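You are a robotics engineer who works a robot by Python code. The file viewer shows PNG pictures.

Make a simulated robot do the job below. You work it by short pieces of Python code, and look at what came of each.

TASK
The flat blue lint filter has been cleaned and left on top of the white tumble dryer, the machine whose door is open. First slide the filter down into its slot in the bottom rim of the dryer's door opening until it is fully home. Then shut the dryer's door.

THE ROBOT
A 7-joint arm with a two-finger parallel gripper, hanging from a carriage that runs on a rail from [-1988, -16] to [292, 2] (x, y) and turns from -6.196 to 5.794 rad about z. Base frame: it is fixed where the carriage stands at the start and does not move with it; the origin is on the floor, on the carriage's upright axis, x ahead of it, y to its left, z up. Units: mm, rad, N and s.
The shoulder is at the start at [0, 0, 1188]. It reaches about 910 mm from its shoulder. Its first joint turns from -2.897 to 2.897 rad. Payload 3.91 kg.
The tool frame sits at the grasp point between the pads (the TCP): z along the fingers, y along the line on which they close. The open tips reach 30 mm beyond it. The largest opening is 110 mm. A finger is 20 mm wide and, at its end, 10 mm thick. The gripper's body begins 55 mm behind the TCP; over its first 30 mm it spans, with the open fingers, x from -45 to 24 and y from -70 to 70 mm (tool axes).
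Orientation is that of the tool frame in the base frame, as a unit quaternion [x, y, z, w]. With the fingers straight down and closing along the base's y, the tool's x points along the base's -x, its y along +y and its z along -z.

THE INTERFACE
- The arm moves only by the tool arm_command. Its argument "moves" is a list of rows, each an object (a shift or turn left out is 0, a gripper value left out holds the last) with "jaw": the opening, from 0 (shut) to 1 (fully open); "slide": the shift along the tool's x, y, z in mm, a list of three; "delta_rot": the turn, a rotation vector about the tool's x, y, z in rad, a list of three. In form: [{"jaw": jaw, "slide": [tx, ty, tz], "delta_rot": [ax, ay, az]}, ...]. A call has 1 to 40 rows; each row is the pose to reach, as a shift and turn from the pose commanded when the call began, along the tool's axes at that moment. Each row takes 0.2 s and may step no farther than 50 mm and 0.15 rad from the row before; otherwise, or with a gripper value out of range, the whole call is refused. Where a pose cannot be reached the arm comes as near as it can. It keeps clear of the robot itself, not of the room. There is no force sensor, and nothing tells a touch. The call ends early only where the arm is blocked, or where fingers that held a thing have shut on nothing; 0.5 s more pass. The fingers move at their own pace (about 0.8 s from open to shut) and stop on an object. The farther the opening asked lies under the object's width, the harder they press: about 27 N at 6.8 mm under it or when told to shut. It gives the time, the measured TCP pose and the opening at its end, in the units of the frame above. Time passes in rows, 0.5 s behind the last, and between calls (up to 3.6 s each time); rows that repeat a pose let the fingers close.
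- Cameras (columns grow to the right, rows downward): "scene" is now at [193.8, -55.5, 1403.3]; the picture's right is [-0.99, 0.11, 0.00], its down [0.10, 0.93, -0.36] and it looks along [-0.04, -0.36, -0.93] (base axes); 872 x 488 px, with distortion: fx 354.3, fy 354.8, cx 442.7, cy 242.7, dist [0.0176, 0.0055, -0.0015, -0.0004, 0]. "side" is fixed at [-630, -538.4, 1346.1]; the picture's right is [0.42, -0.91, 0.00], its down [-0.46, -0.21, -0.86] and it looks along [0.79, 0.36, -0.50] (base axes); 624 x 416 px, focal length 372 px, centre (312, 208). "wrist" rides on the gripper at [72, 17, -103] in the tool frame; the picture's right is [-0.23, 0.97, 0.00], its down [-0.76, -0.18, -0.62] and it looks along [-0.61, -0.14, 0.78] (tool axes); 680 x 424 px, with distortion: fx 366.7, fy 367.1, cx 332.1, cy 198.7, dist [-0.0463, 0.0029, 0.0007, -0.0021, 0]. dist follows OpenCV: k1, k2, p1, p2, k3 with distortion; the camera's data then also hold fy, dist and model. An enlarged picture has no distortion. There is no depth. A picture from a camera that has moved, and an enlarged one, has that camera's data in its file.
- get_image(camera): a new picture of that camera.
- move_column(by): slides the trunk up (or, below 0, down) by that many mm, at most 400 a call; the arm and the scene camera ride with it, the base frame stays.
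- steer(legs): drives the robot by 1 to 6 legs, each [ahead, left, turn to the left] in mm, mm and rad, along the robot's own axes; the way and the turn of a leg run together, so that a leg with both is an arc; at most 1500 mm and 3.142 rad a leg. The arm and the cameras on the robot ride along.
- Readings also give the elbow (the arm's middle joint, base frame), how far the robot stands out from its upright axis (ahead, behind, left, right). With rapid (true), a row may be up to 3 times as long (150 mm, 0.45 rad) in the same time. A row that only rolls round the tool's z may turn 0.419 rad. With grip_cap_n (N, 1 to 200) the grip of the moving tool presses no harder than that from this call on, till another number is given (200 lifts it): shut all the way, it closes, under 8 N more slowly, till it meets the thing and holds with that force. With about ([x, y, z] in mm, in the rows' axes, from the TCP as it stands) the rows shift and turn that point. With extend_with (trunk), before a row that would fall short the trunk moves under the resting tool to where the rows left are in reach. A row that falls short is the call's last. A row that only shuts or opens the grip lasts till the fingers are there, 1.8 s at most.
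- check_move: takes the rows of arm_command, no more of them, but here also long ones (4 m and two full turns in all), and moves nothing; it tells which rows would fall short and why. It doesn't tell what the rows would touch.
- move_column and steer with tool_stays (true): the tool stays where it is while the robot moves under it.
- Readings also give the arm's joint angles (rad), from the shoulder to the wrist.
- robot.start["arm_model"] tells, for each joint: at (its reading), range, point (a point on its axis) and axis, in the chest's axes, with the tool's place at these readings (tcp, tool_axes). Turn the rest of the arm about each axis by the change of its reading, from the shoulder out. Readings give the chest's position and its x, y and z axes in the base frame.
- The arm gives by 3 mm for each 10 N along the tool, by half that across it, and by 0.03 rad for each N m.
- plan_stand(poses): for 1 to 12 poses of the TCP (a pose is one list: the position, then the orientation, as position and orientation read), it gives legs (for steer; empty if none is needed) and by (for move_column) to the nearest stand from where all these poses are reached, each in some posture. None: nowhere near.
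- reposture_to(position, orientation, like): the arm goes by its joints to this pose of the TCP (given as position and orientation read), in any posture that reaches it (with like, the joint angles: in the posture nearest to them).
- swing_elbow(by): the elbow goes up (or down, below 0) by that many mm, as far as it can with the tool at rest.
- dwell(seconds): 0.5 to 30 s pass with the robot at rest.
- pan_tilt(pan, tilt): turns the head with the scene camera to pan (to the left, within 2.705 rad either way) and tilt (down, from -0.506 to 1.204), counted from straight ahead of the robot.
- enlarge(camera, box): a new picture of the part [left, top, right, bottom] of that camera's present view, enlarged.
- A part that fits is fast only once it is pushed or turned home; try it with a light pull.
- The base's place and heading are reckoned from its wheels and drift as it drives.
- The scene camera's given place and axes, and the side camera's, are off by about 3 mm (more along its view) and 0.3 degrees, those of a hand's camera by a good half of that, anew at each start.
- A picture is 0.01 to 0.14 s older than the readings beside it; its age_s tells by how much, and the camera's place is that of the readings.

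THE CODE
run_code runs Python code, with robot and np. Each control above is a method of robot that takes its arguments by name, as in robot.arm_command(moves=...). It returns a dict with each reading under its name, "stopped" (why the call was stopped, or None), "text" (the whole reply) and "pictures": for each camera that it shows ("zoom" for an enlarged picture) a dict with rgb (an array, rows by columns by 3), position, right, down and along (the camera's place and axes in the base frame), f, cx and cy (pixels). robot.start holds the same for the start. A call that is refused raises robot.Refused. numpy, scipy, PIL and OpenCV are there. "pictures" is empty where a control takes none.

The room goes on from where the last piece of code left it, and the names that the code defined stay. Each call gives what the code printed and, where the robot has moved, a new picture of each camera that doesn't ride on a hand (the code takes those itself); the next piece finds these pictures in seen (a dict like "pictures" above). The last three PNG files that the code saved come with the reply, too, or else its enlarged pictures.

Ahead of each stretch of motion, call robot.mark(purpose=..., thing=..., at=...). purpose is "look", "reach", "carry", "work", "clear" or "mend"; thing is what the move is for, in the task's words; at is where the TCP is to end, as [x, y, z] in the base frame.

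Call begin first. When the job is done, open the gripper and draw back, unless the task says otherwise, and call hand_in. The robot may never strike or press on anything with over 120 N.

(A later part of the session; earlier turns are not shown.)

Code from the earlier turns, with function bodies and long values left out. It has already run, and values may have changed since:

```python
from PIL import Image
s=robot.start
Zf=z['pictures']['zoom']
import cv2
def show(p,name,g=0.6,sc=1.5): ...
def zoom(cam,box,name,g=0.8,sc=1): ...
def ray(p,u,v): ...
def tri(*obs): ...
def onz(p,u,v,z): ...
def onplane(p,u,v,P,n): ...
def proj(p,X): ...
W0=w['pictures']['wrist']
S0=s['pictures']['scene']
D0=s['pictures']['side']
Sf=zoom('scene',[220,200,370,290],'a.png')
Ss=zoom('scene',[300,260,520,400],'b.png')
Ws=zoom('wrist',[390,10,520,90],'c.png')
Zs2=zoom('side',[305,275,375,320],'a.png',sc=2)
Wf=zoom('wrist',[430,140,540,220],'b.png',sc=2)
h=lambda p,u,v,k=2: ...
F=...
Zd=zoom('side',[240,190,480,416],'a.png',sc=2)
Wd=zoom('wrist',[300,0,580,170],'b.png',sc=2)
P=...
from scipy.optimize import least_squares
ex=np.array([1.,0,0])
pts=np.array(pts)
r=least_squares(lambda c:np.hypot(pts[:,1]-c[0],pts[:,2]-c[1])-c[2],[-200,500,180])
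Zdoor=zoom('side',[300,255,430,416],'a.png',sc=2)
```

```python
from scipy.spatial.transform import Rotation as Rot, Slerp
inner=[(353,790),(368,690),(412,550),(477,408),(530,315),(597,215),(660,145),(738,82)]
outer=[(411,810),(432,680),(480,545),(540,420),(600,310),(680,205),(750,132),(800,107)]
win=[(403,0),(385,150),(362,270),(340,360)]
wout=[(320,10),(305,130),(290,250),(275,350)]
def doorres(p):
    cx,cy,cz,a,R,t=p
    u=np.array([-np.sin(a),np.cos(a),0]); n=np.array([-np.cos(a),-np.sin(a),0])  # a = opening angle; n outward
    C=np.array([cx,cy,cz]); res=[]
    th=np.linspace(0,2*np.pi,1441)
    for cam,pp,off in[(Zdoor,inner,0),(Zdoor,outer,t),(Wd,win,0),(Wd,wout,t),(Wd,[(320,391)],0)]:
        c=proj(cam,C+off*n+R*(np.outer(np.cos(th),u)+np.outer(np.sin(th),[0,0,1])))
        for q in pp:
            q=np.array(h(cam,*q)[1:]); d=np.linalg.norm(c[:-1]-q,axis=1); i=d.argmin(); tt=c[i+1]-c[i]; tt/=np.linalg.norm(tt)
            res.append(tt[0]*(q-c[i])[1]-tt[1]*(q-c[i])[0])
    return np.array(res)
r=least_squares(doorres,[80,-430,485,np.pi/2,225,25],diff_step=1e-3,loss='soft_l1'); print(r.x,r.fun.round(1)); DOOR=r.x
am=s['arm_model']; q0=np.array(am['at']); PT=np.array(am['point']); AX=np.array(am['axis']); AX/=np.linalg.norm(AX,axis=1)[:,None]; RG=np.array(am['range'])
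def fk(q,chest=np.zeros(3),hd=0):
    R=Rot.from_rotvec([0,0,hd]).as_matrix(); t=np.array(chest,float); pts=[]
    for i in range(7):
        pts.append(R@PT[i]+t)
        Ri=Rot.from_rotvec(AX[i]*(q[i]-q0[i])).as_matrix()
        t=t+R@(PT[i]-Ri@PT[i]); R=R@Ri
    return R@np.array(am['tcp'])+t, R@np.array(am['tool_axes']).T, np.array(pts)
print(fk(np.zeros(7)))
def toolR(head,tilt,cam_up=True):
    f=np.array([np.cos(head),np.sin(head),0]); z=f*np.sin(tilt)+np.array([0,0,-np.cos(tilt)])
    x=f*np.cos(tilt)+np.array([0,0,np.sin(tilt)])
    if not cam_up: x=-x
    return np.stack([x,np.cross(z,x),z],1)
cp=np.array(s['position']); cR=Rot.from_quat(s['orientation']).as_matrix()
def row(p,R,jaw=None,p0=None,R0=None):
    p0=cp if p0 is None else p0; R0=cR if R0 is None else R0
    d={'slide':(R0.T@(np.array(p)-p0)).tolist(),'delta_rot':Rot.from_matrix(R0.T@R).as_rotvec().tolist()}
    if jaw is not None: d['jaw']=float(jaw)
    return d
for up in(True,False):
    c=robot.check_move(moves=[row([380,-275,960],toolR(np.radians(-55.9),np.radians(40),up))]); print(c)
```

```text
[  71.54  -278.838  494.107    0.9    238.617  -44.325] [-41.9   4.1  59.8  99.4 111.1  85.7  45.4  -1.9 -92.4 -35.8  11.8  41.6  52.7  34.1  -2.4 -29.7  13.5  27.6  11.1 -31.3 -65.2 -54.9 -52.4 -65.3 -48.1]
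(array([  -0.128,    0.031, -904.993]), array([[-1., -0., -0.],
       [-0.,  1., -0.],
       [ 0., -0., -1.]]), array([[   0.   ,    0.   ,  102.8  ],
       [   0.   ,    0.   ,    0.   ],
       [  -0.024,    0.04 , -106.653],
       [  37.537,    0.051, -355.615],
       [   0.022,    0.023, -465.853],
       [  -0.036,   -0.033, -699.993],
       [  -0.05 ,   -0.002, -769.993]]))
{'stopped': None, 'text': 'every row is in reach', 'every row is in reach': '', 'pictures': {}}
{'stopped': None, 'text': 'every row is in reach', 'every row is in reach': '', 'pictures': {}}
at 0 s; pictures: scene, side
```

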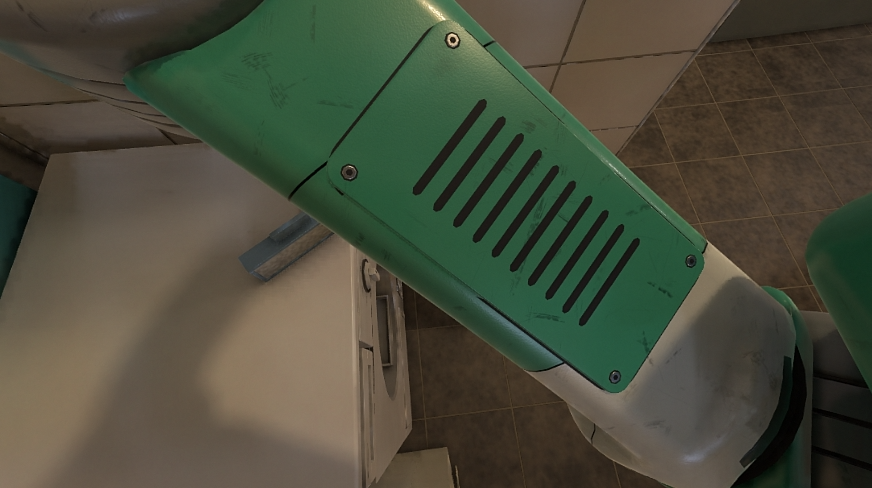

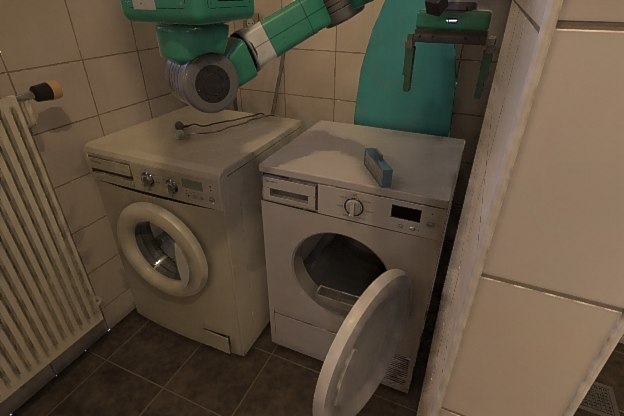

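```python
obs=[(Zdoor,q,0) for q in inner]+[(Zdoor,q,1) for q in outer]+[(Wd,q,0) for q in win]+[(Wd,q,1) for q in wout]+[(Wd,(320,391),0)]
th0=np.radians([10,30,50,68,80,95,110,130]+[10,30,50,68,80,100,115,135]+[105,120,135,155]+[105,120,135,155]+[168])
def dres(p):
    cx,cy,cz,a,R,t=p[:6]
    u=np.array([-np.sin(a),np.cos(a),0]); n=np.array([-np.cos(a),-np.sin(a),0]); res=[]
    for (cam,q,o),th in zip(obs,p[6:]):
        res+=list(proj(cam,np.array([cx,cy,cz])+o*t*n+R*(np.cos(th)*u+np.sin(th)*np.array([0,0,1])))[0]-np.array(h(cam,*q)[1:]))
    return np.array(res+[(cz-484)/5])
r=least_squares(dres,np.r_[80,-430,485,np.pi/2,225,25,th0],loss='soft_l1',x_scale='jac'); print(r.x[:6],np.degrees(r.x[3]),np.degrees(r.x[6:]).round(),np.abs(r.fun).max()); DOOR=r.x[:6]
def jac(q,ch,hd=0):
    p,R,_=fk(q,ch,hd);J=np.zeros((6,7))
    for i in range(7):
        d=q.copy();d[i]+=1e-5;p2,R2,_=fk(d,ch,hd)
        J[:3,i]=(p2-p)/1e-5/300;J[3:,i]=Rot.from_matrix(R2@R.T).as_rotvec()/1e-5
    return p,R,J
def ik(q,pt,Rt,ch,hd=0,n=30):
    q=q.copy()
    for _ in range(n):
        p,R,J=jac(q,ch,hd);e=np.r_[(pt-p)/300,Rot.from_matrix(Rt@R.T).as_rotvec()]
        if np.linalg.norm(e)<1e-3:break
        dq=J.T@np.linalg.solve(J@J.T+1e-3*np.eye(6),e); dq*=min(1,0.3/np.abs(dq).max())
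        q=np.clip(q+dq,RG[:,0],RG[:,1])
    return q,np.linalg.norm(e)
def sim(q,ch,ways,n=12,hd=0,ch2=None):
    p,R,_=fk(q,ch,hd)
    for wy in ways:
        pt,Rt=np.array(wy[0],float),wy[1]; cn=np.array(wy[2],float) if len(wy)>2 else ch
        sl=Slerp([0,1],Rot.from_matrix([R,Rt]));em=0
        for t in np.linspace(0,1,n+1)[1:]:
            q,e=ik(q,p+(pt-p)*t,sl(t).as_matrix(),ch+(cn-ch)*t,hd);em=max(em,e)
        p,R,ch=pt,Rt,cn;pts=fk(q,ch,hd)[2]
        print(pt.round(),'q',q.round(2),'el',pts[3].round(),'wr',pts[5].round(),round(em,3))
    return q
ch=np.array(s['chest position'])
for up in(True,False):
  for tl in (40,):
    print(up,tl)
    Rg=toolR(np.radians(-55.9),np.radians(tl),up);Ri=toolR(0,np.radians(tl),up)
    sim(q0,ch,[([370,-260,1000],Rg),([382,-278,945],Rg),([370,-270,1000],Rg),([370,-270,1000],Rg,[-150,0,1100]),([200,-212,950],Ri),([200,-212,700],Ri),([220,-212,470],Ri),([345,-212,470],Ri),([345,-212,410],Ri)])
```

```text
[  75.175 -380.8    484.607    1.315  233.97    27.667] 75.34999297503455 [  1.  17.  34.  51.  62.  76.  90. 469.   4.  23.  39.  53.  67.  83.  99. 113. 101. 113. 126. 142. 102. 111. 123. 140. 160.] 3.8852920363574412
True 40
[ 370. -260. 1000.] q [-0.69  1.41  1.6   2.37  2.18  1.14 -0.78] el [ 293.  194. 1129.] wr [ 296. -151. 1157.] 0.0
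[ 382. -278.  945.] q [-0.65  1.32  1.72  2.28  2.32  1.08 -0.77] el [ 295.  177. 1095.] wr [ 308. -169. 1102.] 0.0
[ 370. -270. 1000.] q [-0.66  1.4   1.6   2.35  2.19  1.15 -0.79] el [ 300.  184. 1128.] wr [ 296. -161. 1157.] 0.0
[ 370. -270. 1000.] q [-0.56  1.54  1.4   1.86  1.79  1.09 -0.37] el [ 171.  157. 1096.] wr [ 296. -161. 1157.] 0.0
[ 200. -212.  950.] q [-0.42  1.56  1.54  2.46  2.2   1.89 -1.92] el [ 189.  112. 1097.] wr [  68. -212. 1107.] 0.0
[ 200. -212.  700.] q [-0.38  1.29  2.19  2.18  2.81  1.6  -2.08] el [173.  95. 979.] wr [  68. -212.  857.] 0.0
[ 220. -212.  470.] q [ 0.04  1.12  2.57  1.47  2.86  1.13 -2.53] el [155. -33. 916.] wr [  89. -215.  629.] 0.016
[ 345. -212.  470.] q [ 0.07  1.14  2.54  1.12  2.75  0.81 -2.35] el [158. -42. 924.] wr [ 213. -212.  627.] 0.008
[ 345. -212.  410.] q [ 0.18  0.94  2.52  0.75  2.74  0.65 -2.33] el [112. -70. 866.] wr [ 213. -212.  567.] 0.001
False 40
[ 370. -260. 1000.] q [-0.69  1.5   1.64  2.37  2.17  1.06  2.3 ] el [ 297.  195. 1162.] wr [ 296. -151. 1157.] 0.0
[ 382. -278.  945.] q [-0.63  1.41  1.76  2.28  2.32  1.02  2.3 ] el [ 304.  177. 1125.] wr [ 308. -169. 1102.] 0.0
[ 370. -270. 1000.] q [-0.65  1.5   1.64  2.35  2.18  1.07  2.28] el [ 304.  185. 1160.] wr [ 296. -161. 1157.] 0.0
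[ 370. -270. 1000.] q [-0.57  1.63  1.46  1.86  1.73  1.    2.75] el [ 169.  160. 1124.] wr [ 296. -161. 1157.] 0.0
[ 200. -212.  950.] q [-0.43  1.68  1.59  2.46  2.15  1.79  1.15] el [ 188.  112. 1137.] wr [  68. -212. 1107.] 0.0
[ 200. -212.  700.] q [-0.32  1.36  2.23  2.18  2.76  1.56  0.97] el [ 185.   79. 1004.] wr [  68. -212.  857.] 0.0
[ 220. -212.  470.] q [0.04 1.12 2.57 1.47 2.86 1.13 0.62] el [155. -33. 916.] wr [  89. -215.  629.] 0.016
[ 345. -212.  470.] q [0.07 1.14 2.54 1.12 2.75 0.81 0.79] el [158. -42. 924.] wr [ 213. -212.  627.] 0.007
[ 345. -212.  410.] q [0.18 0.94 2.52 0.75 2.74 0.65 0.81] el [112. -70. 866.] wr [ 213. -212.  567.] 0.001
at 0 s; pictures: none, as the robot has not moved
```

```python
ey=np.array([0,1.,0]);ez=np.array([0,0,1.])
for u,v,sg in [(938,170,1),(939,258,1),(1040,418,1),(1122,408,1),(388,285,-1),(427,357,-1),(350,537,-1),(215,552,-1)]:
    print(sg,cR.T@(onplane(*h(W0,u,v),cp+sg*55.15*ey,ey)-cp))
fd=(F['flt'][0]+F['frt'][0]-F['nlt'][0]-F['nrt'][0])/2; fa=np.arctan2(fd[1],fd[0]); print(np.linalg.norm(fd),np.degrees(fa))
FC=np.mean([F[k][0] for k in('flt','frt','nlt','nrt')],0); print(FC,np.mean([F[k][0] for k in('tfl','tfr','tnl','tnr')],0))
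from scipy.interpolate import PchipInterpolator
from scipy.ndimage import gaussian_filter1d
def path(ways,v=40,wmax=0.12,jaw=None,sm=25,ramp=2.0):
    """ways: list of (p,R); rounded polyline with eased ends -> list of (p,R,jaw)"""
    Ps=np.array([cp]+[np.array(w_[0],float) for w_ in ways]); Rs=Rot.from_matrix([cR]+[w_[1] for w_ in ways])
    L=[max(np.linalg.norm(Ps[i+1]-Ps[i]),(Rs[i].inv()*Rs[i+1]).magnitude()*v/wmax,1e-3) for i in range(len(ways))]
    S=np.r_[0,np.cumsum(L)]; N=max(int(S[-1]),20); ss=np.linspace(0,S[-1],N)
    X=np.stack([np.interp(ss,S,Ps[:,k]) for k in range(3)],1); Q=Slerp(S,Rs)(ss).as_quat()
    for i in range(1,N):
        if Q[i]@Q[i-1]<0: Q[i]*=-1
    A=np.c_[X,Q]
    if len(ways)>1 and sm>0:
        B=np.r_[2*A[0]-A[:0:-1],A,2*A[-1]-A[-2::-1]]; A=gaussian_filter1d(B,sm*N/S[-1],axis=0)[N-1:2*N-1]
    n=int(np.ceil(S[-1]/v+ramp)); k=np.arange(n)+.5; wv=np.minimum(1,np.minimum(k,n-k)/ramp); t=np.cumsum(wv)/wv.sum()
    out=[]
    for ti in t:
        a=np.array([np.interp(ti*S[-1],ss,A[:,j]) for j in range(7)])
        out.append((a[:3],Rot.from_quat(a[3:]).as_matrix(),jaw))
    return out
def rows(pl): return [row(*x) for x in pl]
def report(r):
    global last
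    last=r
    print({k:v for k,v in r.items() if k not in('pictures','text','chest axes','stands out')})
def go(pl):
    global cp,cR
    r=robot.arm_command(moves=rows(pl)); report(r)
    if r['stopped']: print(r['text']); cp=np.array(r['position']);cR=Rot.from_quat(r['orientation']).as_matrix()
    else: cp,cR=pl[-1][0].copy(),pl[-1][1].copy()
    return r
TL=np.radians(45); hg=fa-np.pi/2; fg=np.array([np.cos(hg),np.sin(hg),0])
Rg=toolR(hg,TL); Ri=toolR(0,TL)
G=FC-14*fg+30.5*ez; PG=G-12*fg+50*ez
pl=path([(PG,Rg)],jaw=0.78,wmax=0.13); print(len(pl),G,PG,robot.check_move(moves=rows(pl))['text'])
_=sim(q0,ch,[x[:2] for x in pl[::2]],n=2)
```

```text
1 [12.179 55.15  26.467]
1 [-6.13  55.15  26.247]
1 [ -5.51   55.15  -23.709]
1 [ 12.266  55.15  -42.665]
-1 [ 11.632 -55.15   28.725]
-1 [ -7.384 -55.15   29.21 ]
-1 [ -7.74  -55.15  -22.496]
-1 [ 13.911 -55.15  -43.372]
170.07863397024528 33.94337272715941
[ 389.575 -288.896  915.894] [ 389.096 -289.092  937.254]
20 [ 381.758 -277.282  946.394] [ 375.057 -267.327  996.394] every row is in reach
[  83. -462. 1214.] q [0.48 1.95 1.28 1.69 1.16 1.78 0.84] el [ 273. -184. 1330.] wr [  84. -460. 1419.] 0.0
[ 112. -443. 1193.] q [0.32 1.91 1.26 1.83 1.19 1.66 0.67] el [ 303. -140. 1316.] wr [ 120. -423. 1397.] 0.0
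[ 145. -421. 1168.] q [0.15 1.85 1.26 1.98 1.26 1.54 0.49] el [ 328.  -88. 1298.] wr [ 156. -380. 1369.] 0.0
[ 178. -399. 1144.] q [-0.01  1.79  1.27  2.1   1.35  1.43  0.31] el [ 344.  -35. 1278.] wr [ 187. -337. 1339.] 0.0
[ 211. -377. 1119.] q [-0.16  1.73  1.3   2.2   1.47  1.33  0.13] el [ 350.   18. 1255.] wr [ 213. -296. 1307.] 0.0
[ 244. -355. 1095.] q [-0.3   1.66  1.35  2.29  1.61  1.25 -0.06] el [ 348.   67. 1230.] wr [ 235. -257. 1275.] 0.0
[ 276. -333. 1070.] q [-0.42  1.59  1.41  2.35  1.77  1.18 -0.24] el [ 339.  111. 1201.] wr [ 253. -222. 1241.] 0.0
[ 309. -311. 1046.] q [-0.53  1.5   1.48  2.38  1.95  1.14 -0.41] el [ 324.  147. 1168.] wr [ 268. -192. 1207.] 0.0
[ 342. -289. 1021.] q [-0.63  1.41  1.55  2.39  2.12  1.13 -0.58] el [ 305.  176. 1131.] wr [ 281. -167. 1174.] 0.0
[ 371. -270.  999.] q [-0.71  1.31  1.6   2.38  2.27  1.13 -0.72] el [ 285.  194. 1096.] wr [ 293. -149. 1145.] 0.0
at 0 s; pictures: scene, side
```

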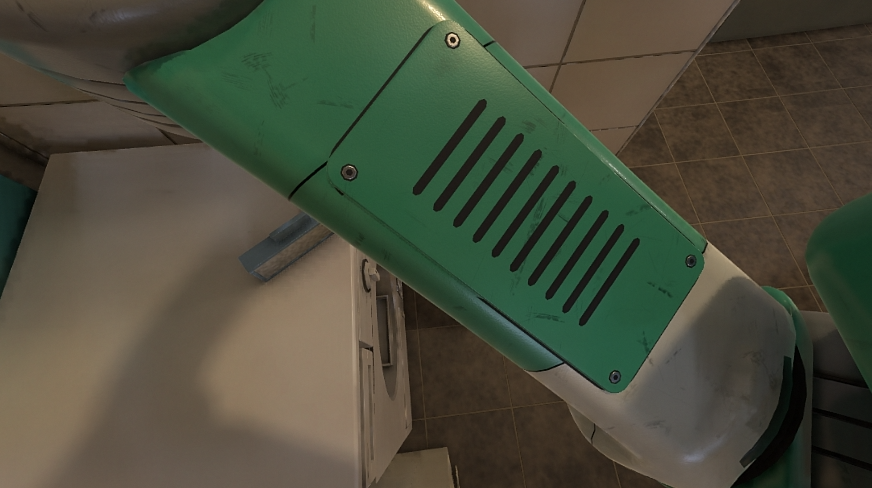

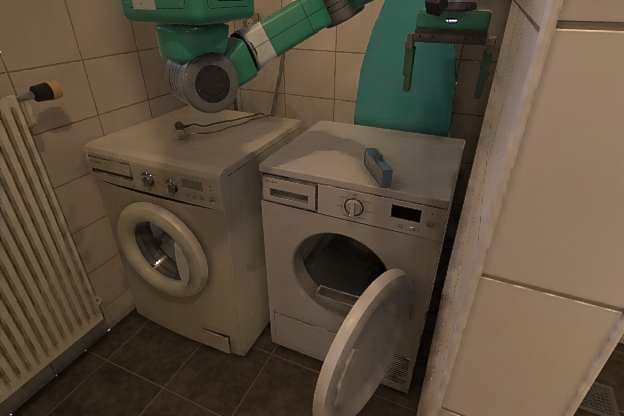

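```python
robot.mark(purpose='reach',thing='lint filter',at=G.tolist())
r=go(pl)
W1=robot.get_image(camera='wrist')['pictures']['wrist']
def boxpts(C,a,L,Wd_,z0,z1):
    u=np.array([np.cos(a),np.sin(a),0]);n=np.array([-u[1],u[0],0])
    return np.array([[C[0],C[1],0]+su*L/2*u+sn*Wd_/2*n+z*ez for z in(z0,z1) for su,sn in[(-1,-1),(1,-1),(1,1),(-1,1)]])
def overlay(p,name,boxes,sc=2,g=0.7):
    show(p,name,g,sc); im=np.array(Image.open(name))
    for B in boxes:
        for q in (proj(p,B)+.5)*sc-.5: cv2.circle(im,(int(round(q[0])),int(round(q[1]))),3,(255,0,0),-1)
    Image.fromarray(im).save(name)
FB=[boxpts(FC,fa,170,29,861,916),boxpts(FC,fa,60,7.5,916,937.5)]
overlay(W1,'a.png',FB)
Z1=zoom('side',[320,90,430,200],'b.png',sc=2)
```

```text
{'stopped': None, 'time': 4.5, 'position': [373.5, -265.8, 996.3], 'orientation': [0.815, -0.434, 0.339, 0.18], 'opening': 86.0, 'joint angles': [-0.719, 1.278, 1.602, 2.381, 2.3, 1.145, -0.731], 'elbow': [278.5, 194.1, 1086.0], "joints allow a turn about the tool's z of": [2.269, -2.967], 'trunk travel left (down, up)': [-110.0, 470.0], 'robot x, y, heading': [0.3, -0.7, -0.0], 'chest position': [0.2, 0.2, 1188.8], 'head pan, tilt': [-1.682, 1.201]}
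b.png (416, 624, 3) {'position': array([-630. , -538.4, 1346.1]), 'right': array([ 0.415, -0.91 ,  0.   ]), 'down': array([-0.459, -0.209, -0.864]), 'along': array([ 0.786,  0.359, -0.504]), 'f': 1408.1, 'cx': 73.7, 'cy': 446.3, 'age_s': 0.068}
at 4 s; pictures: scene, side, a.png, b.png
```

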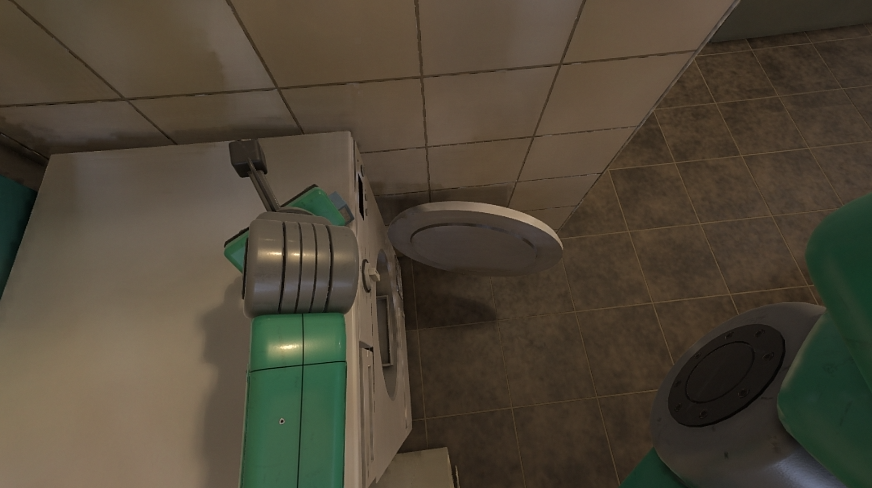

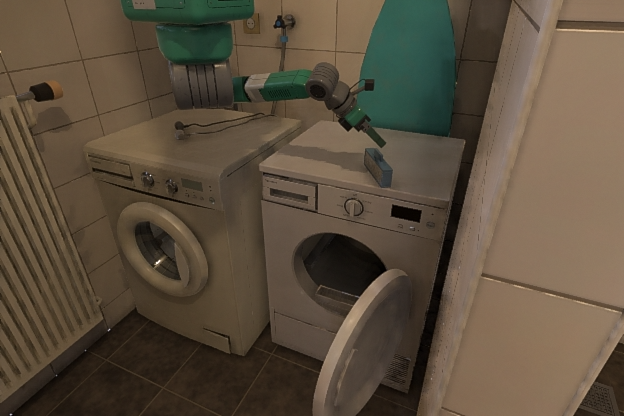

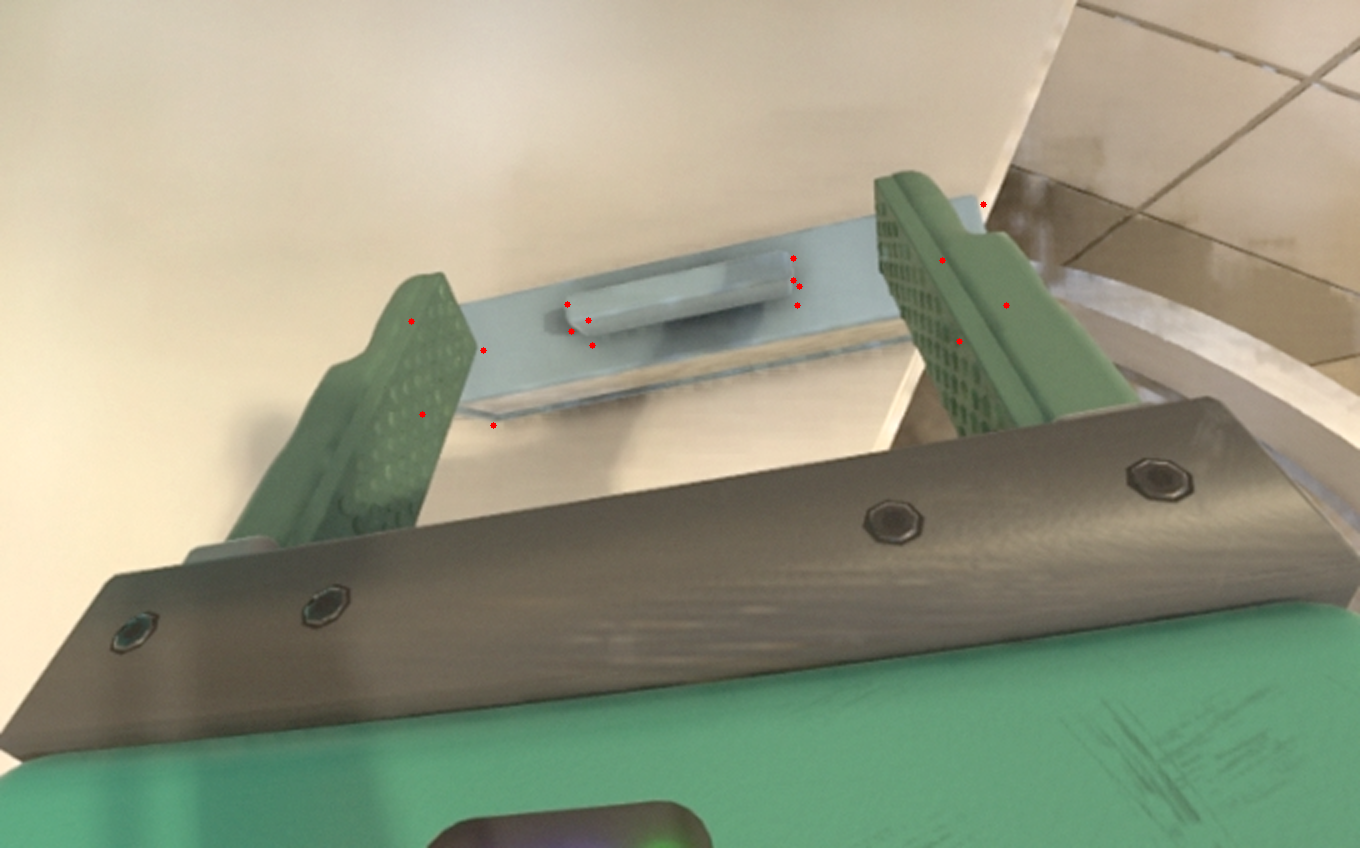

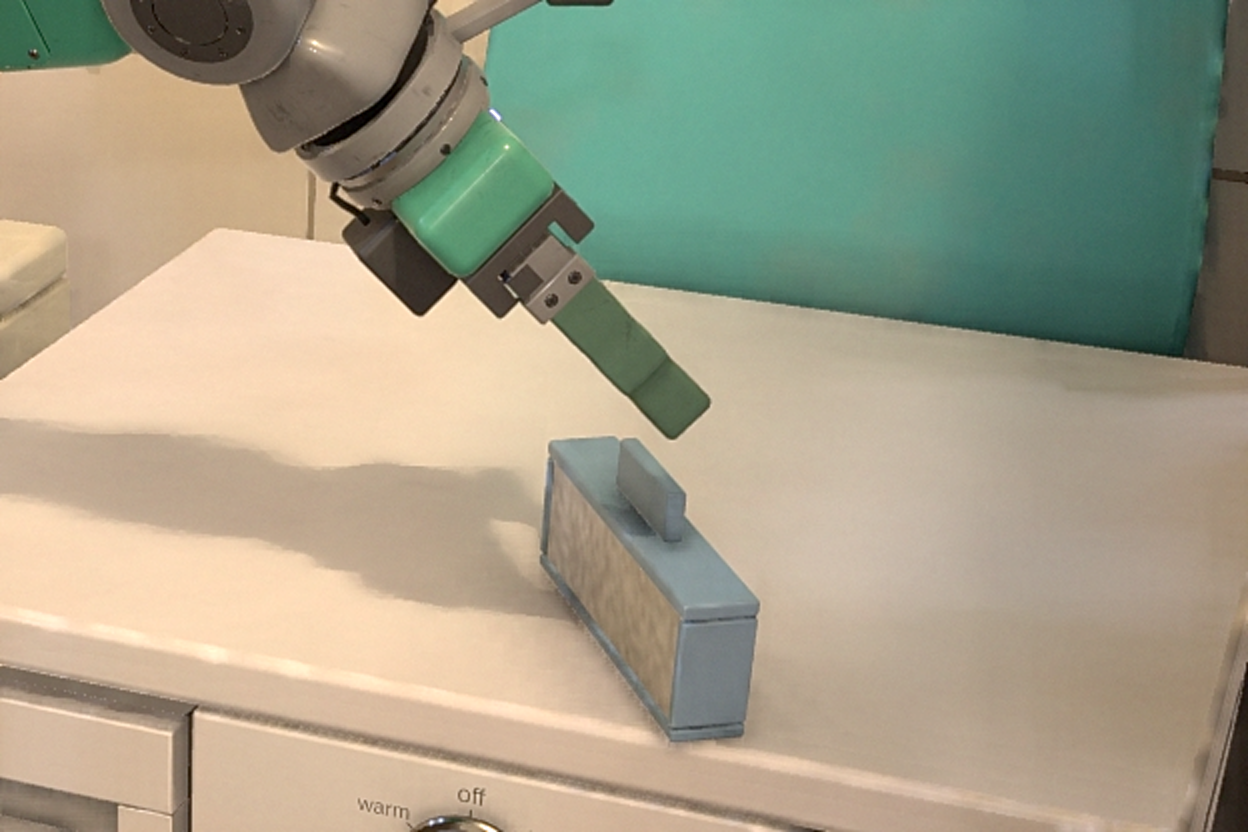

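```python
mp=np.array(r['position']);mR=Rot.from_quat(r['orientation']).as_matrix()
for x in(-10,10):
  for y in (43,53,-43): print(x,y,(proj(Z1,mp+mR@[x,y,30])+.5)*2-.5,(proj(W1,mp+mR@[x,y,30])+.5)*2-.5)
print((proj(Z1,FB[0])+.5)*2-.5)
print(tri(h(W1,975,194),h(Z1,759,602)),tri(h(W1,495,421),h(Z1,540,562)),tri(h(W1,566,296),h(Z1,638,438)),tri(h(W1,789,251),h(Z1,686,495)))
S1=seen['scene']
Sd=zoom('scene',[370,180,590,300],'a.png',sc=1.6)
```

```text
-10 43 [[661.45  432.525]] [[875.017 284.396]]
-10 53 [[670.13  442.299]] [[923.801 275.041]]
-10 -43 [[592.269 354.63 ]] [[483.913 360.606]]
10 43 [[701.811 393.836]] [[869.151 194.883]]
10 53 [[710.869 403.339]] [[922.036 184.085]]
10 -43 [[629.646 318.131]] [[447.771 283.931]]
[[742.717 735.275]
 [606.875 557.334]
 [541.586 561.772]
 [669.033 741.004]
 [758.618 602.038]
 [617.641 436.256]
 [550.852 440.378]
 [683.02  607.394]]
(array([ 329.719, -349.148,  915.59 ]), [1.2, 1.2]) (array([ 451.619, -230.061,  861.174]), [1.2, 1.2]) (array([ 417.405, -276.072,  936.936]), [1.1, 1.1]) (array([ 368.168, -309.08 ,  936.621]), [1.2, 1.2])
a.png (487, 872, 3) {'position': array([ 193.8,  -55.6, 1403.9]), 'right': array([-0.994,  0.112,  0.   ]), 'down': array([ 0.104,  0.926, -0.362]), 'along': array([-0.041, -0.36 , -0.932]), 'f': 1407.2, 'cx': 288.4, 'cy': 254.0, 'age_s': 0.027}
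at 4 s; pictures: a.png
```

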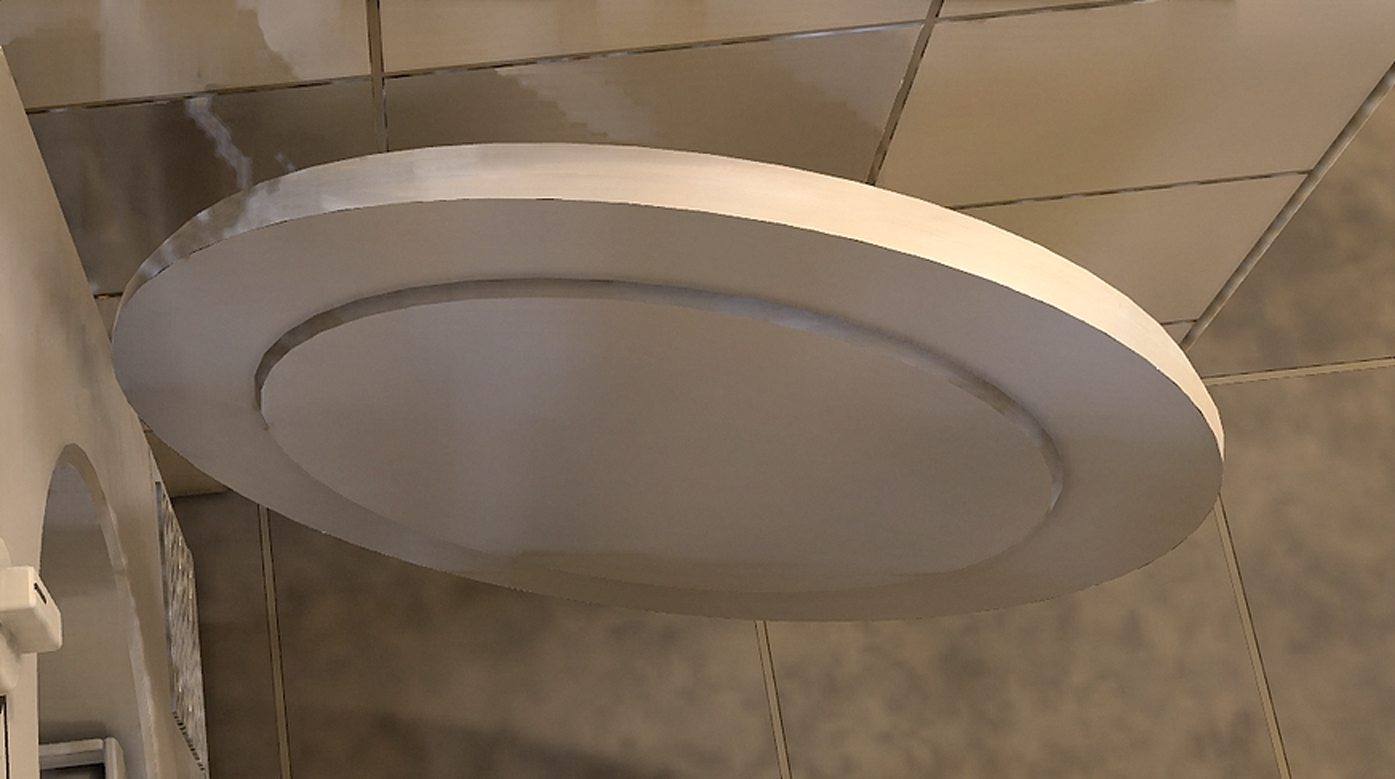

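```python
G2=G+2.5*fg
robot.mark(purpose='reach',thing='lint filter',at=G2.tolist())
pl=path([(G2,Rg)],v=18,jaw=0.72)+[(G2,Rg,0.72),(G2,Rg,0.0)]
r=go(pl)
W2=robot.get_image(camera='wrist')['pictures']['wrist']; overlay(W2,'a.png',FB)
Z2=zoom('side',[335,125,420,195],'b.png',sc=2)
```

```text
{'stopped': None, 'time': 6.8, 'position': [383.5, -277.2, 947.3], 'orientation': [0.816, -0.433, 0.339, 0.18], 'opening': 59.2, 'joint angles': [-0.71, 1.199, 1.712, 2.304, 2.423, 1.084, -0.703], 'elbow': [271.4, 185.0, 1056.4], "joints allow a turn about the tool's z of": [4.712, -3.142], 'trunk travel left (down, up)': [-110.0, 470.0], 'robot x, y, heading': [0.3, -0.7, -0.0], 'chest position': [0.2, 0.3, 1188.8], 'head pan, tilt': [-1.682, 1.201]}
b.png (416, 624, 3) {'position': array([-630. , -538.4, 1346.1]), 'right': array([ 0.415, -0.91 ,  0.   ]), 'down': array([-0.459, -0.209, -0.864]), 'along': array([ 0.786,  0.359, -0.504]), 'f': 2212.8, 'cx': -77.3, 'cy': 493.3, 'age_s': 0.105}
at 7 s; pictures: scene, side, a.png, b.png
```

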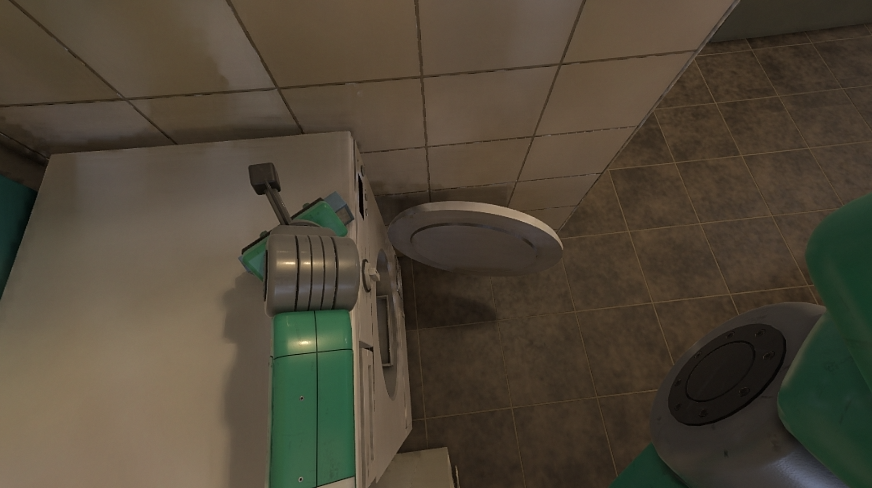

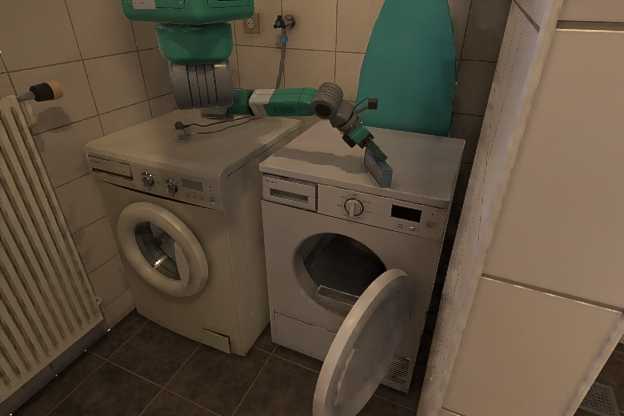

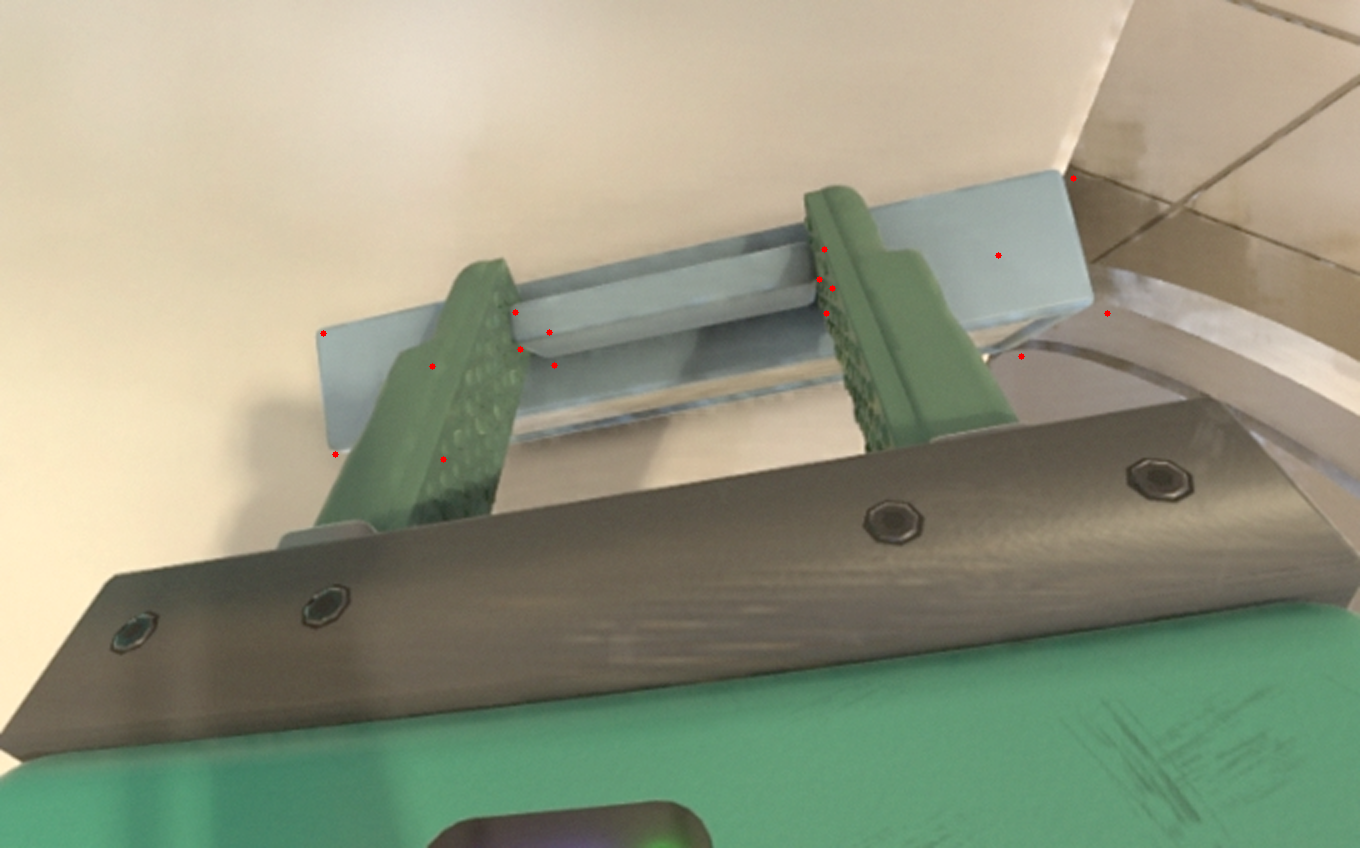

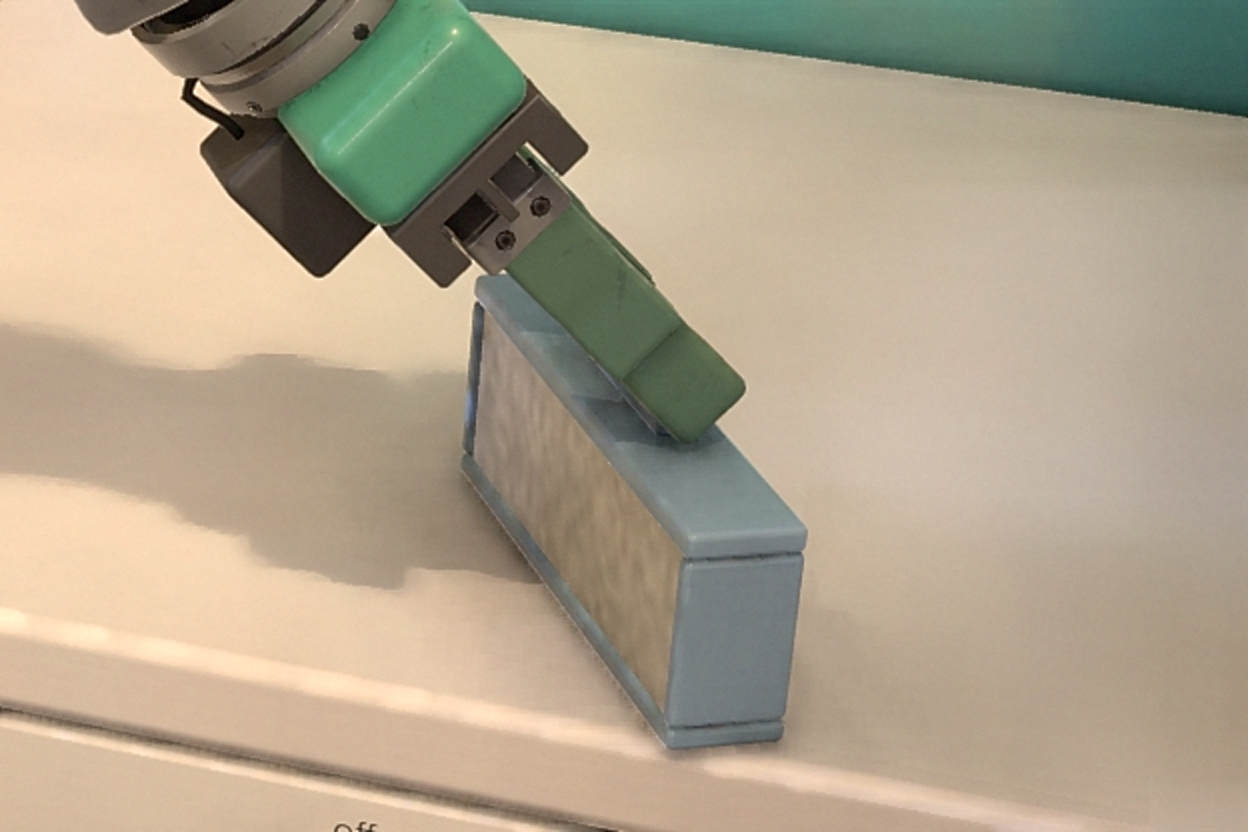

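```python
mp=np.array(r['position']);mR=Rot.from_quat(r['orientation']).as_matrix()
FT=[(B-mp)@mR for B in FB]; FCt=mR.T@(FC-mp); print(FCt, Ri@FCt)
print('knob',onplane(Ss,325,55,[0,0,785],ez), onplane(*h(Zd,602,62),[311,0,0],ex))
obs+=[(Sd,(u*1.25,v*1.25),0) for u,v in[(113,350),(220,240),(500,199),(900,247),(1150,360),(1223,470),(1100,585),(800,621),(400,559)]]
th1=np.r_[th0,np.radians([185,140,105,60,25,0,-45,-85,-135])]
rr=least_squares(dres,np.r_[DOOR,th1],loss='soft_l1',x_scale='jac'); print(rr.x[:6],np.degrees(rr.x[3]),np.abs(rr.fun).max()); DOOR=rr.x[:6]
q=np.array(r['joint angles']); ch=np.array(r['chest position'])
qq=sim(q,ch,[(cp+[0,0,35],Rg),([350,-270,1000],Ri),([210,-270,1000],Ri,[-140,0,1188]),([210,-270,900],Ri,[-140,0,1088]),([210,-240,750],Ri),([210,-212,600],Ri),([240,-212,480],Ri),([345,-212,465],Ri),([345,-212,410],Ri)])
def selfmotion(qq,p,R,ch,n=40,st=0.25):
    global RG
    old=RG; RG=np.array([[-9,9]]*7); prev=None
    for i in range(n):
        nv=np.linalg.svd(jac(qq,ch)[2])[2][-1]
        if prev is not None and nv@prev<0: nv=-nv
        prev=nv; qq,e=ik(qq+st*nv,np.array(p,float),R,ch); qw=(qq+np.pi)%(2*np.pi)-np.pi
        print(qw.round(2),fk(qq,ch)[2][3].round(),'margin',np.minimum(qw-old[:,0],old[:,1]-qw).min().round(2))
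    RG=old
selfmotion(qq,[330,-212,465],Ri,np.array([-140,0,1088.]),n=26,st=0.45)
```

```text
[-13.019   1.519  31.436] [ 13.023  -1.519 -31.435]
knob [ 289.453 -243.695  785.   ] [ 311.    -248.146  780.74 ]
[  74.521 -381.18   483.352    1.316  236.13    27.473] 75.39830360138792 4.921901079326204
[ 383. -279.  981.] q [-0.68  1.25  1.62  2.32  2.34  1.13 -0.72] el [ 286.  183. 1075.] wr [ 302. -159. 1126.] 0.0
[ 350. -270. 1000.] q [-0.23  1.38  1.63  2.34  2.48  2.01 -1.9 ] el [ 348.   44. 1119.] wr [ 205. -270. 1145.] 0.008
[ 210. -270. 1000.] q [-0.23  1.38  1.63  2.34  2.48  2.01 -1.9 ] el [ 208.   44. 1120.] wr [  65. -270. 1145.] 0.001
[ 210. -270.  900.] q [-0.23  1.38  1.63  2.34  2.48  2.01 -1.9 ] el [ 208.   44. 1020.] wr [  65. -270. 1045.] 0.001
[ 210. -240.  750.] q [-0.33  1.26  2.04  2.25  2.81  1.78 -2.01] el [186.  77. 964.] wr [  65. -240.  895.] 0.001
[ 210. -212.  600.] q [-0.09  1.33  2.47  1.96  2.86  1.48 -2.47] el [200.   8. 976.] wr [  65. -212.  745.] 0.001
[ 240. -212.  480.] q [ 0.07  1.16  2.57  1.51  2.86  1.22 -2.58] el [171. -41. 917.] wr [  97. -223.  631.] 0.056
[ 345. -212.  465.] q [ 0.07  1.14  2.56  1.18  2.85  0.93 -2.46] el [168. -43. 911.] wr [ 200. -212.  610.] 0.052
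[ 345. -212.  410.] q [ 0.16  0.97  2.55  0.87  2.86  0.8  -2.46] el [128. -65. 860.] wr [ 200. -212.  555.] 0.001
[-0.14  0.99  2.32  1.23  3.04  1.01 -2.19] [144.  12. 871.] margin -0.18
[-0.31  0.82  2.11  1.23 -3.07  1.02 -1.93] [104.  43. 830.] margin -0.2
[-0.44  0.62  1.9   1.23 -2.9   0.98 -1.67] [ 53.  52. 791.] margin -0.03
[-0.53  0.41  1.67  1.23 -2.74  0.91 -1.41] [ -1.  39. 761.] margin 0.12
[-0.51  0.24  1.39  1.23 -2.63  0.83 -1.2 ] [-43.  12. 744.] margin 0.24
[-0.33  0.14  1.07  1.23 -2.57  0.78 -1.08] [-64.  -9. 739.] margin 0.29
[-0.07  0.1   0.73  1.23 -2.54  0.75 -1.02] [-74. -21. 737.] margin 0.32
[ 0.22  0.08  0.4   1.23 -2.52  0.73 -0.98] [-80. -28. 737.] margin 0.34
[ 0.52  0.08  0.06  1.23 -2.51  0.71 -0.94] [-84. -35. 736.] margin 0.35
[ 0.82  0.08 -0.27  1.23 -2.5   0.7  -0.91] [-88. -41. 737.] margin 0.36
[ 1.12  0.09 -0.61  1.23 -2.49  0.68 -0.88] [-93. -48. 737.] margin 0.38
[ 1.4   0.12 -0.95  1.23 -2.47  0.65 -0.82] [-99. -60. 738.] margin 0.39
[ 1.62  0.2  -1.29  1.23 -2.44  0.6  -0.71] [-108.  -82.  741.] margin 0.42
[ 1.7   0.34 -1.56  1.23 -2.42  0.51 -0.5 ] [-117. -121.  752.] margin 0.44
[ 1.66  0.5  -1.77  1.23 -2.45  0.39 -0.2 ] [-117. -168.  773.] margin 0.41
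[ 1.58  0.64 -1.92  1.23 -2.57  0.31  0.15] [-107. -203.  795.] margin 0.29
[ 1.52  0.74 -2.03  1.23 -2.77  0.25  0.51] [ -94. -226.  815.] margin 0.1
[ 1.46  0.82 -2.11  1.23 -2.99  0.23  0.87] [ -80. -241.  831.] margin -0.13
[ 1.4   0.88 -2.19  1.23  3.05  0.23  1.24] [ -65. -252.  846.] margin -0.19
[ 1.34  0.95 -2.27  1.23  2.82  0.25  1.6 ] [ -48. -261.  862.] margin 0.04
[ 1.25  1.03 -2.38  1.23  2.61  0.29  1.96] [ -24. -267.  881.] margin 0.19
[ 1.13  1.11 -2.52  1.23  2.47  0.37  2.32] [   9. -267.  903.] margin 0.05
[ 0.97  1.2  -2.7   1.23  2.42  0.49  2.65] [  53. -255.  927.] margin -0.13
[ 0.78  1.26 -2.92  1.23  2.45  0.62  2.94] [ 100. -224.  946.] margin -0.36
[ 0.56  1.29  3.12  1.23  2.54  0.75 -3.08] [ 139. -177.  952.] margin -0.56
[ 0.35  1.26  2.88  1.23  2.66  0.86 -2.82] [ 164. -120.  943.] margin -0.32
at 7 s; pictures: none, as the robot has not moved
```

```python
def sdbox(X,lo,hi):
    d=np.maximum(np.array(lo)-X,X-np.array(hi)); return np.linalg.norm(np.maximum(d,0),axis=1)+np.minimum(d.max(1),0)
a0=DOOR[3]; HG=np.array([306.,-444.,0])
def doorframe(a):
    Rz=Rot.from_rotvec([0,0,a-a0]).as_matrix(); C=HG+Rz@(DOOR[:3]-HG)
    return C,np.array([-np.sin(a),np.cos(a),0]),np.array([-np.cos(a),-np.sin(a),0])
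def sddoor(X,a):
    C,u,n=doorframe(a);Y=X-C;dn=np.abs(Y@n-18)-22;dr=np.hypot(Y@u,Y[:,2])-236
    return np.hypot(np.maximum(dn,0),np.maximum(dr,0))+np.minimum(np.maximum(dn,dr),0)
def envd(X,a=None):
    dry=sdbox(X,[311,-508,0],[840,85,861]); hole=178-np.hypot(X[:,1]+212,X[:,2]-484); dry=np.where(hole>0,np.hypot(np.maximum(dry,0),hole),dry)
    return {'dryer':dry,'knob':sdbox(X,[283,-280,750],[312,-215,812]),'wash':sdbox(X,[165,160,0],[800,780,900]),'wall':X[:,1]+557,'door':sddoor(X,a0 if a is None else a)}
HAND=np.array([[x,y,z,4] for x in(-45,24) for y in(-70,0,70) for z in(-55,-110)]+[[78,17,-110,28],[0,0,-135,45],[0,0,-205,68]])
def body(q,ch,filt=True):
    p,R,J=fk(q,ch); X=[np.c_[p+HAND[:,:3]@R.T,HAND[:,3]]]
    for A,B,rad in[(J[1],J[3],62),(J[4],J[5],48)]:
        X.append(np.c_[np.linspace(A,B,5),np.full(5,rad)])
    if filt:
        B=FT[0]; B=np.r_[B,(B[[0,3,4,7]]+B[[1,2,5,6]])/2]; X.append(np.c_[p+B@R.T,np.zeros(len(B))])
    return np.vstack(X),p,R
def clear(q,ch,filt=True,a=None):
    X,p,R=body(q,ch,filt); return {k:int((v-X[:,3]).min()) for k,v in envd(X[:,:3],a).items()},p,R
upT=mR.T@ez
def jpath(qa,qb,ch,pr=False):
    m=1e9;tl=0
    for t in np.linspace(0,1,13):
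        c,p,R=clear(qa+(qb-qa)*t,ch); m=min(m,min(c.values())); ti=np.degrees(np.arccos(min(1,(R@upT)[2]))); tl=max(tl,ti)
        if pr: print(p.round(),round(ti),c)
    return m,round(tl)
chA=np.array([-140,0,1188.]); res=[]
for st,hd_ in [([330,-290,1000],-56),([290,-310,1000],-56),([300,-290,1000],-35),([260,-350,1000],-60)]:
    qa=q.copy()
    for t in np.linspace(0,1,6)[1:]: qa,e=ik(qa,cp+(np.array(st)-cp)*t,toolR(hg+(np.radians(hd_)-hg)*t,TL),ch)
    for en in ([170,-212,570],[230,-212,570]):
        for like in([-0.31,0.82,2.11,1.3,0.07,-1.02,1.21],[-0.53,0.41,1.67,1.3,0.4,-0.91,1.73],[-0.33,0.14,1.07,1.3,0.57,-0.78,2.06]):
            qb,e2=ik(np.array(like),np.array(en,float),Ri,chA)
            print(st,hd_,qa[3].round(2),en,qb.round(2),jpath(qa,qb,chA)); res.append((qa,qb))
```

```text
[330, -290, 1000] -56 2.46 [170, -212, 570] [-0.49  0.71  2.38  1.59  0.25 -1.36  1.1 ] (3, 62)
[330, -290, 1000] -56 2.46 [170, -212, 570] [-1.08  0.42  2.45  1.59  0.55 -1.19  1.52] (-23, 56)
[330, -290, 1000] -56 2.46 [170, -212, 570] [-0.46 -0.51  0.76  1.59  0.88 -0.53  2.43] (-116, 70)
[330, -290, 1000] -56 2.46 [230, -212, 570] [-0.45  0.76  2.27  1.49  0.19 -1.24  1.15] (0, 59)
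[330, -290, 1000] -56 2.46 [230, -212, 570] [-1.02  0.36  2.21  1.49  0.52 -1.06  1.67] (-83, 55)
[330, -290, 1000] -56 2.46 [230, -212, 570] [-0.52 -0.32  0.9   1.49  0.78 -0.62  2.39] (-145, 68)
[290, -310, 1000] -56 2.52 [170, -212, 570] [-0.49  0.71  2.38  1.59  0.25 -1.36  1.1 ] (-13, 64)
[290, -310, 1000] -56 2.52 [170, -212, 570] [-1.08  0.42  2.45  1.59  0.55 -1.19  1.52] (-3, 57)
[290, -310, 1000] -56 2.52 [170, -212, 570] [-0.46 -0.51  0.76  1.59  0.88 -0.53  2.43] (-112, 70)
[290, -310, 1000] -56 2.52 [230, -212, 570] [-0.45  0.76  2.27  1.49  0.19 -1.24  1.15] (10, 61)
[290, -310, 1000] -56 2.52 [230, -212, 570] [-1.02  0.36  2.21  1.49  0.52 -1.06  1.67] (-65, 56)
[290, -310, 1000] -56 2.52 [230, -212, 570] [-0.52 -0.32  0.9   1.49  0.78 -0.62  2.39] (-138, 68)
[300, -290, 1000] -35 2.54 [170, -212, 570] [-0.49  0.71  2.38  1.59  0.25 -1.36  1.1 ] (-18, 66)
[300, -290, 1000] -35 2.54 [170, -212, 570] [-1.08  0.42  2.45  1.59  0.55 -1.19  1.52] (12, 58)
[300, -290, 1000] -35 2.54 [170, -212, 570] [-0.46 -0.51  0.76  1.59  0.88 -0.53  2.43] (-107, 68)
[300, -290, 1000] -35 2.54 [230, -212, 570] [-0.45  0.76  2.27  1.49  0.19 -1.24  1.15] (-15, 62)
[300, -290, 1000] -35 2.54 [230, -212, 570] [-1.02  0.36  2.21  1.49  0.52 -1.06  1.67] (-36, 57)
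[300, -290, 1000] -35 2.54 [230, -212, 570] [-0.52 -0.32  0.9   1.49  0.78 -0.62  2.39] (-132, 67)
[260, -350, 1000] -60 2.49 [170, -212, 570] [-0.49  0.71  2.38  1.59  0.25 -1.36  1.1 ] (-13, 64)
[260, -350, 1000] -60 2.49 [170, -212, 570] [-1.08  0.42  2.45  1.59  0.55 -1.19  1.52] (4, 57)
[260, -350, 1000] -60 2.49 [170, -212, 570] [-0.46 -0.51  0.76  1.59  0.88 -0.53  2.43] (-106, 69)
[260, -350, 1000] -60 2.49 [230, -212, 570] [-0.45  0.76  2.27  1.49  0.19 -1.24  1.15] (0, 61)
[260, -350, 1000] -60 2.49 [230, -212, 570] [-1.02  0.36  2.21  1.49  0.52 -1.06  1.67] (-52, 56)
[260, -350, 1000] -60 2.49 [230, -212, 570] [-0.52 -0.32  0.9   1.49  0.78 -0.62  2.39] (-141, 67)
at 7 s; pictures: none, as the robot has not moved
```

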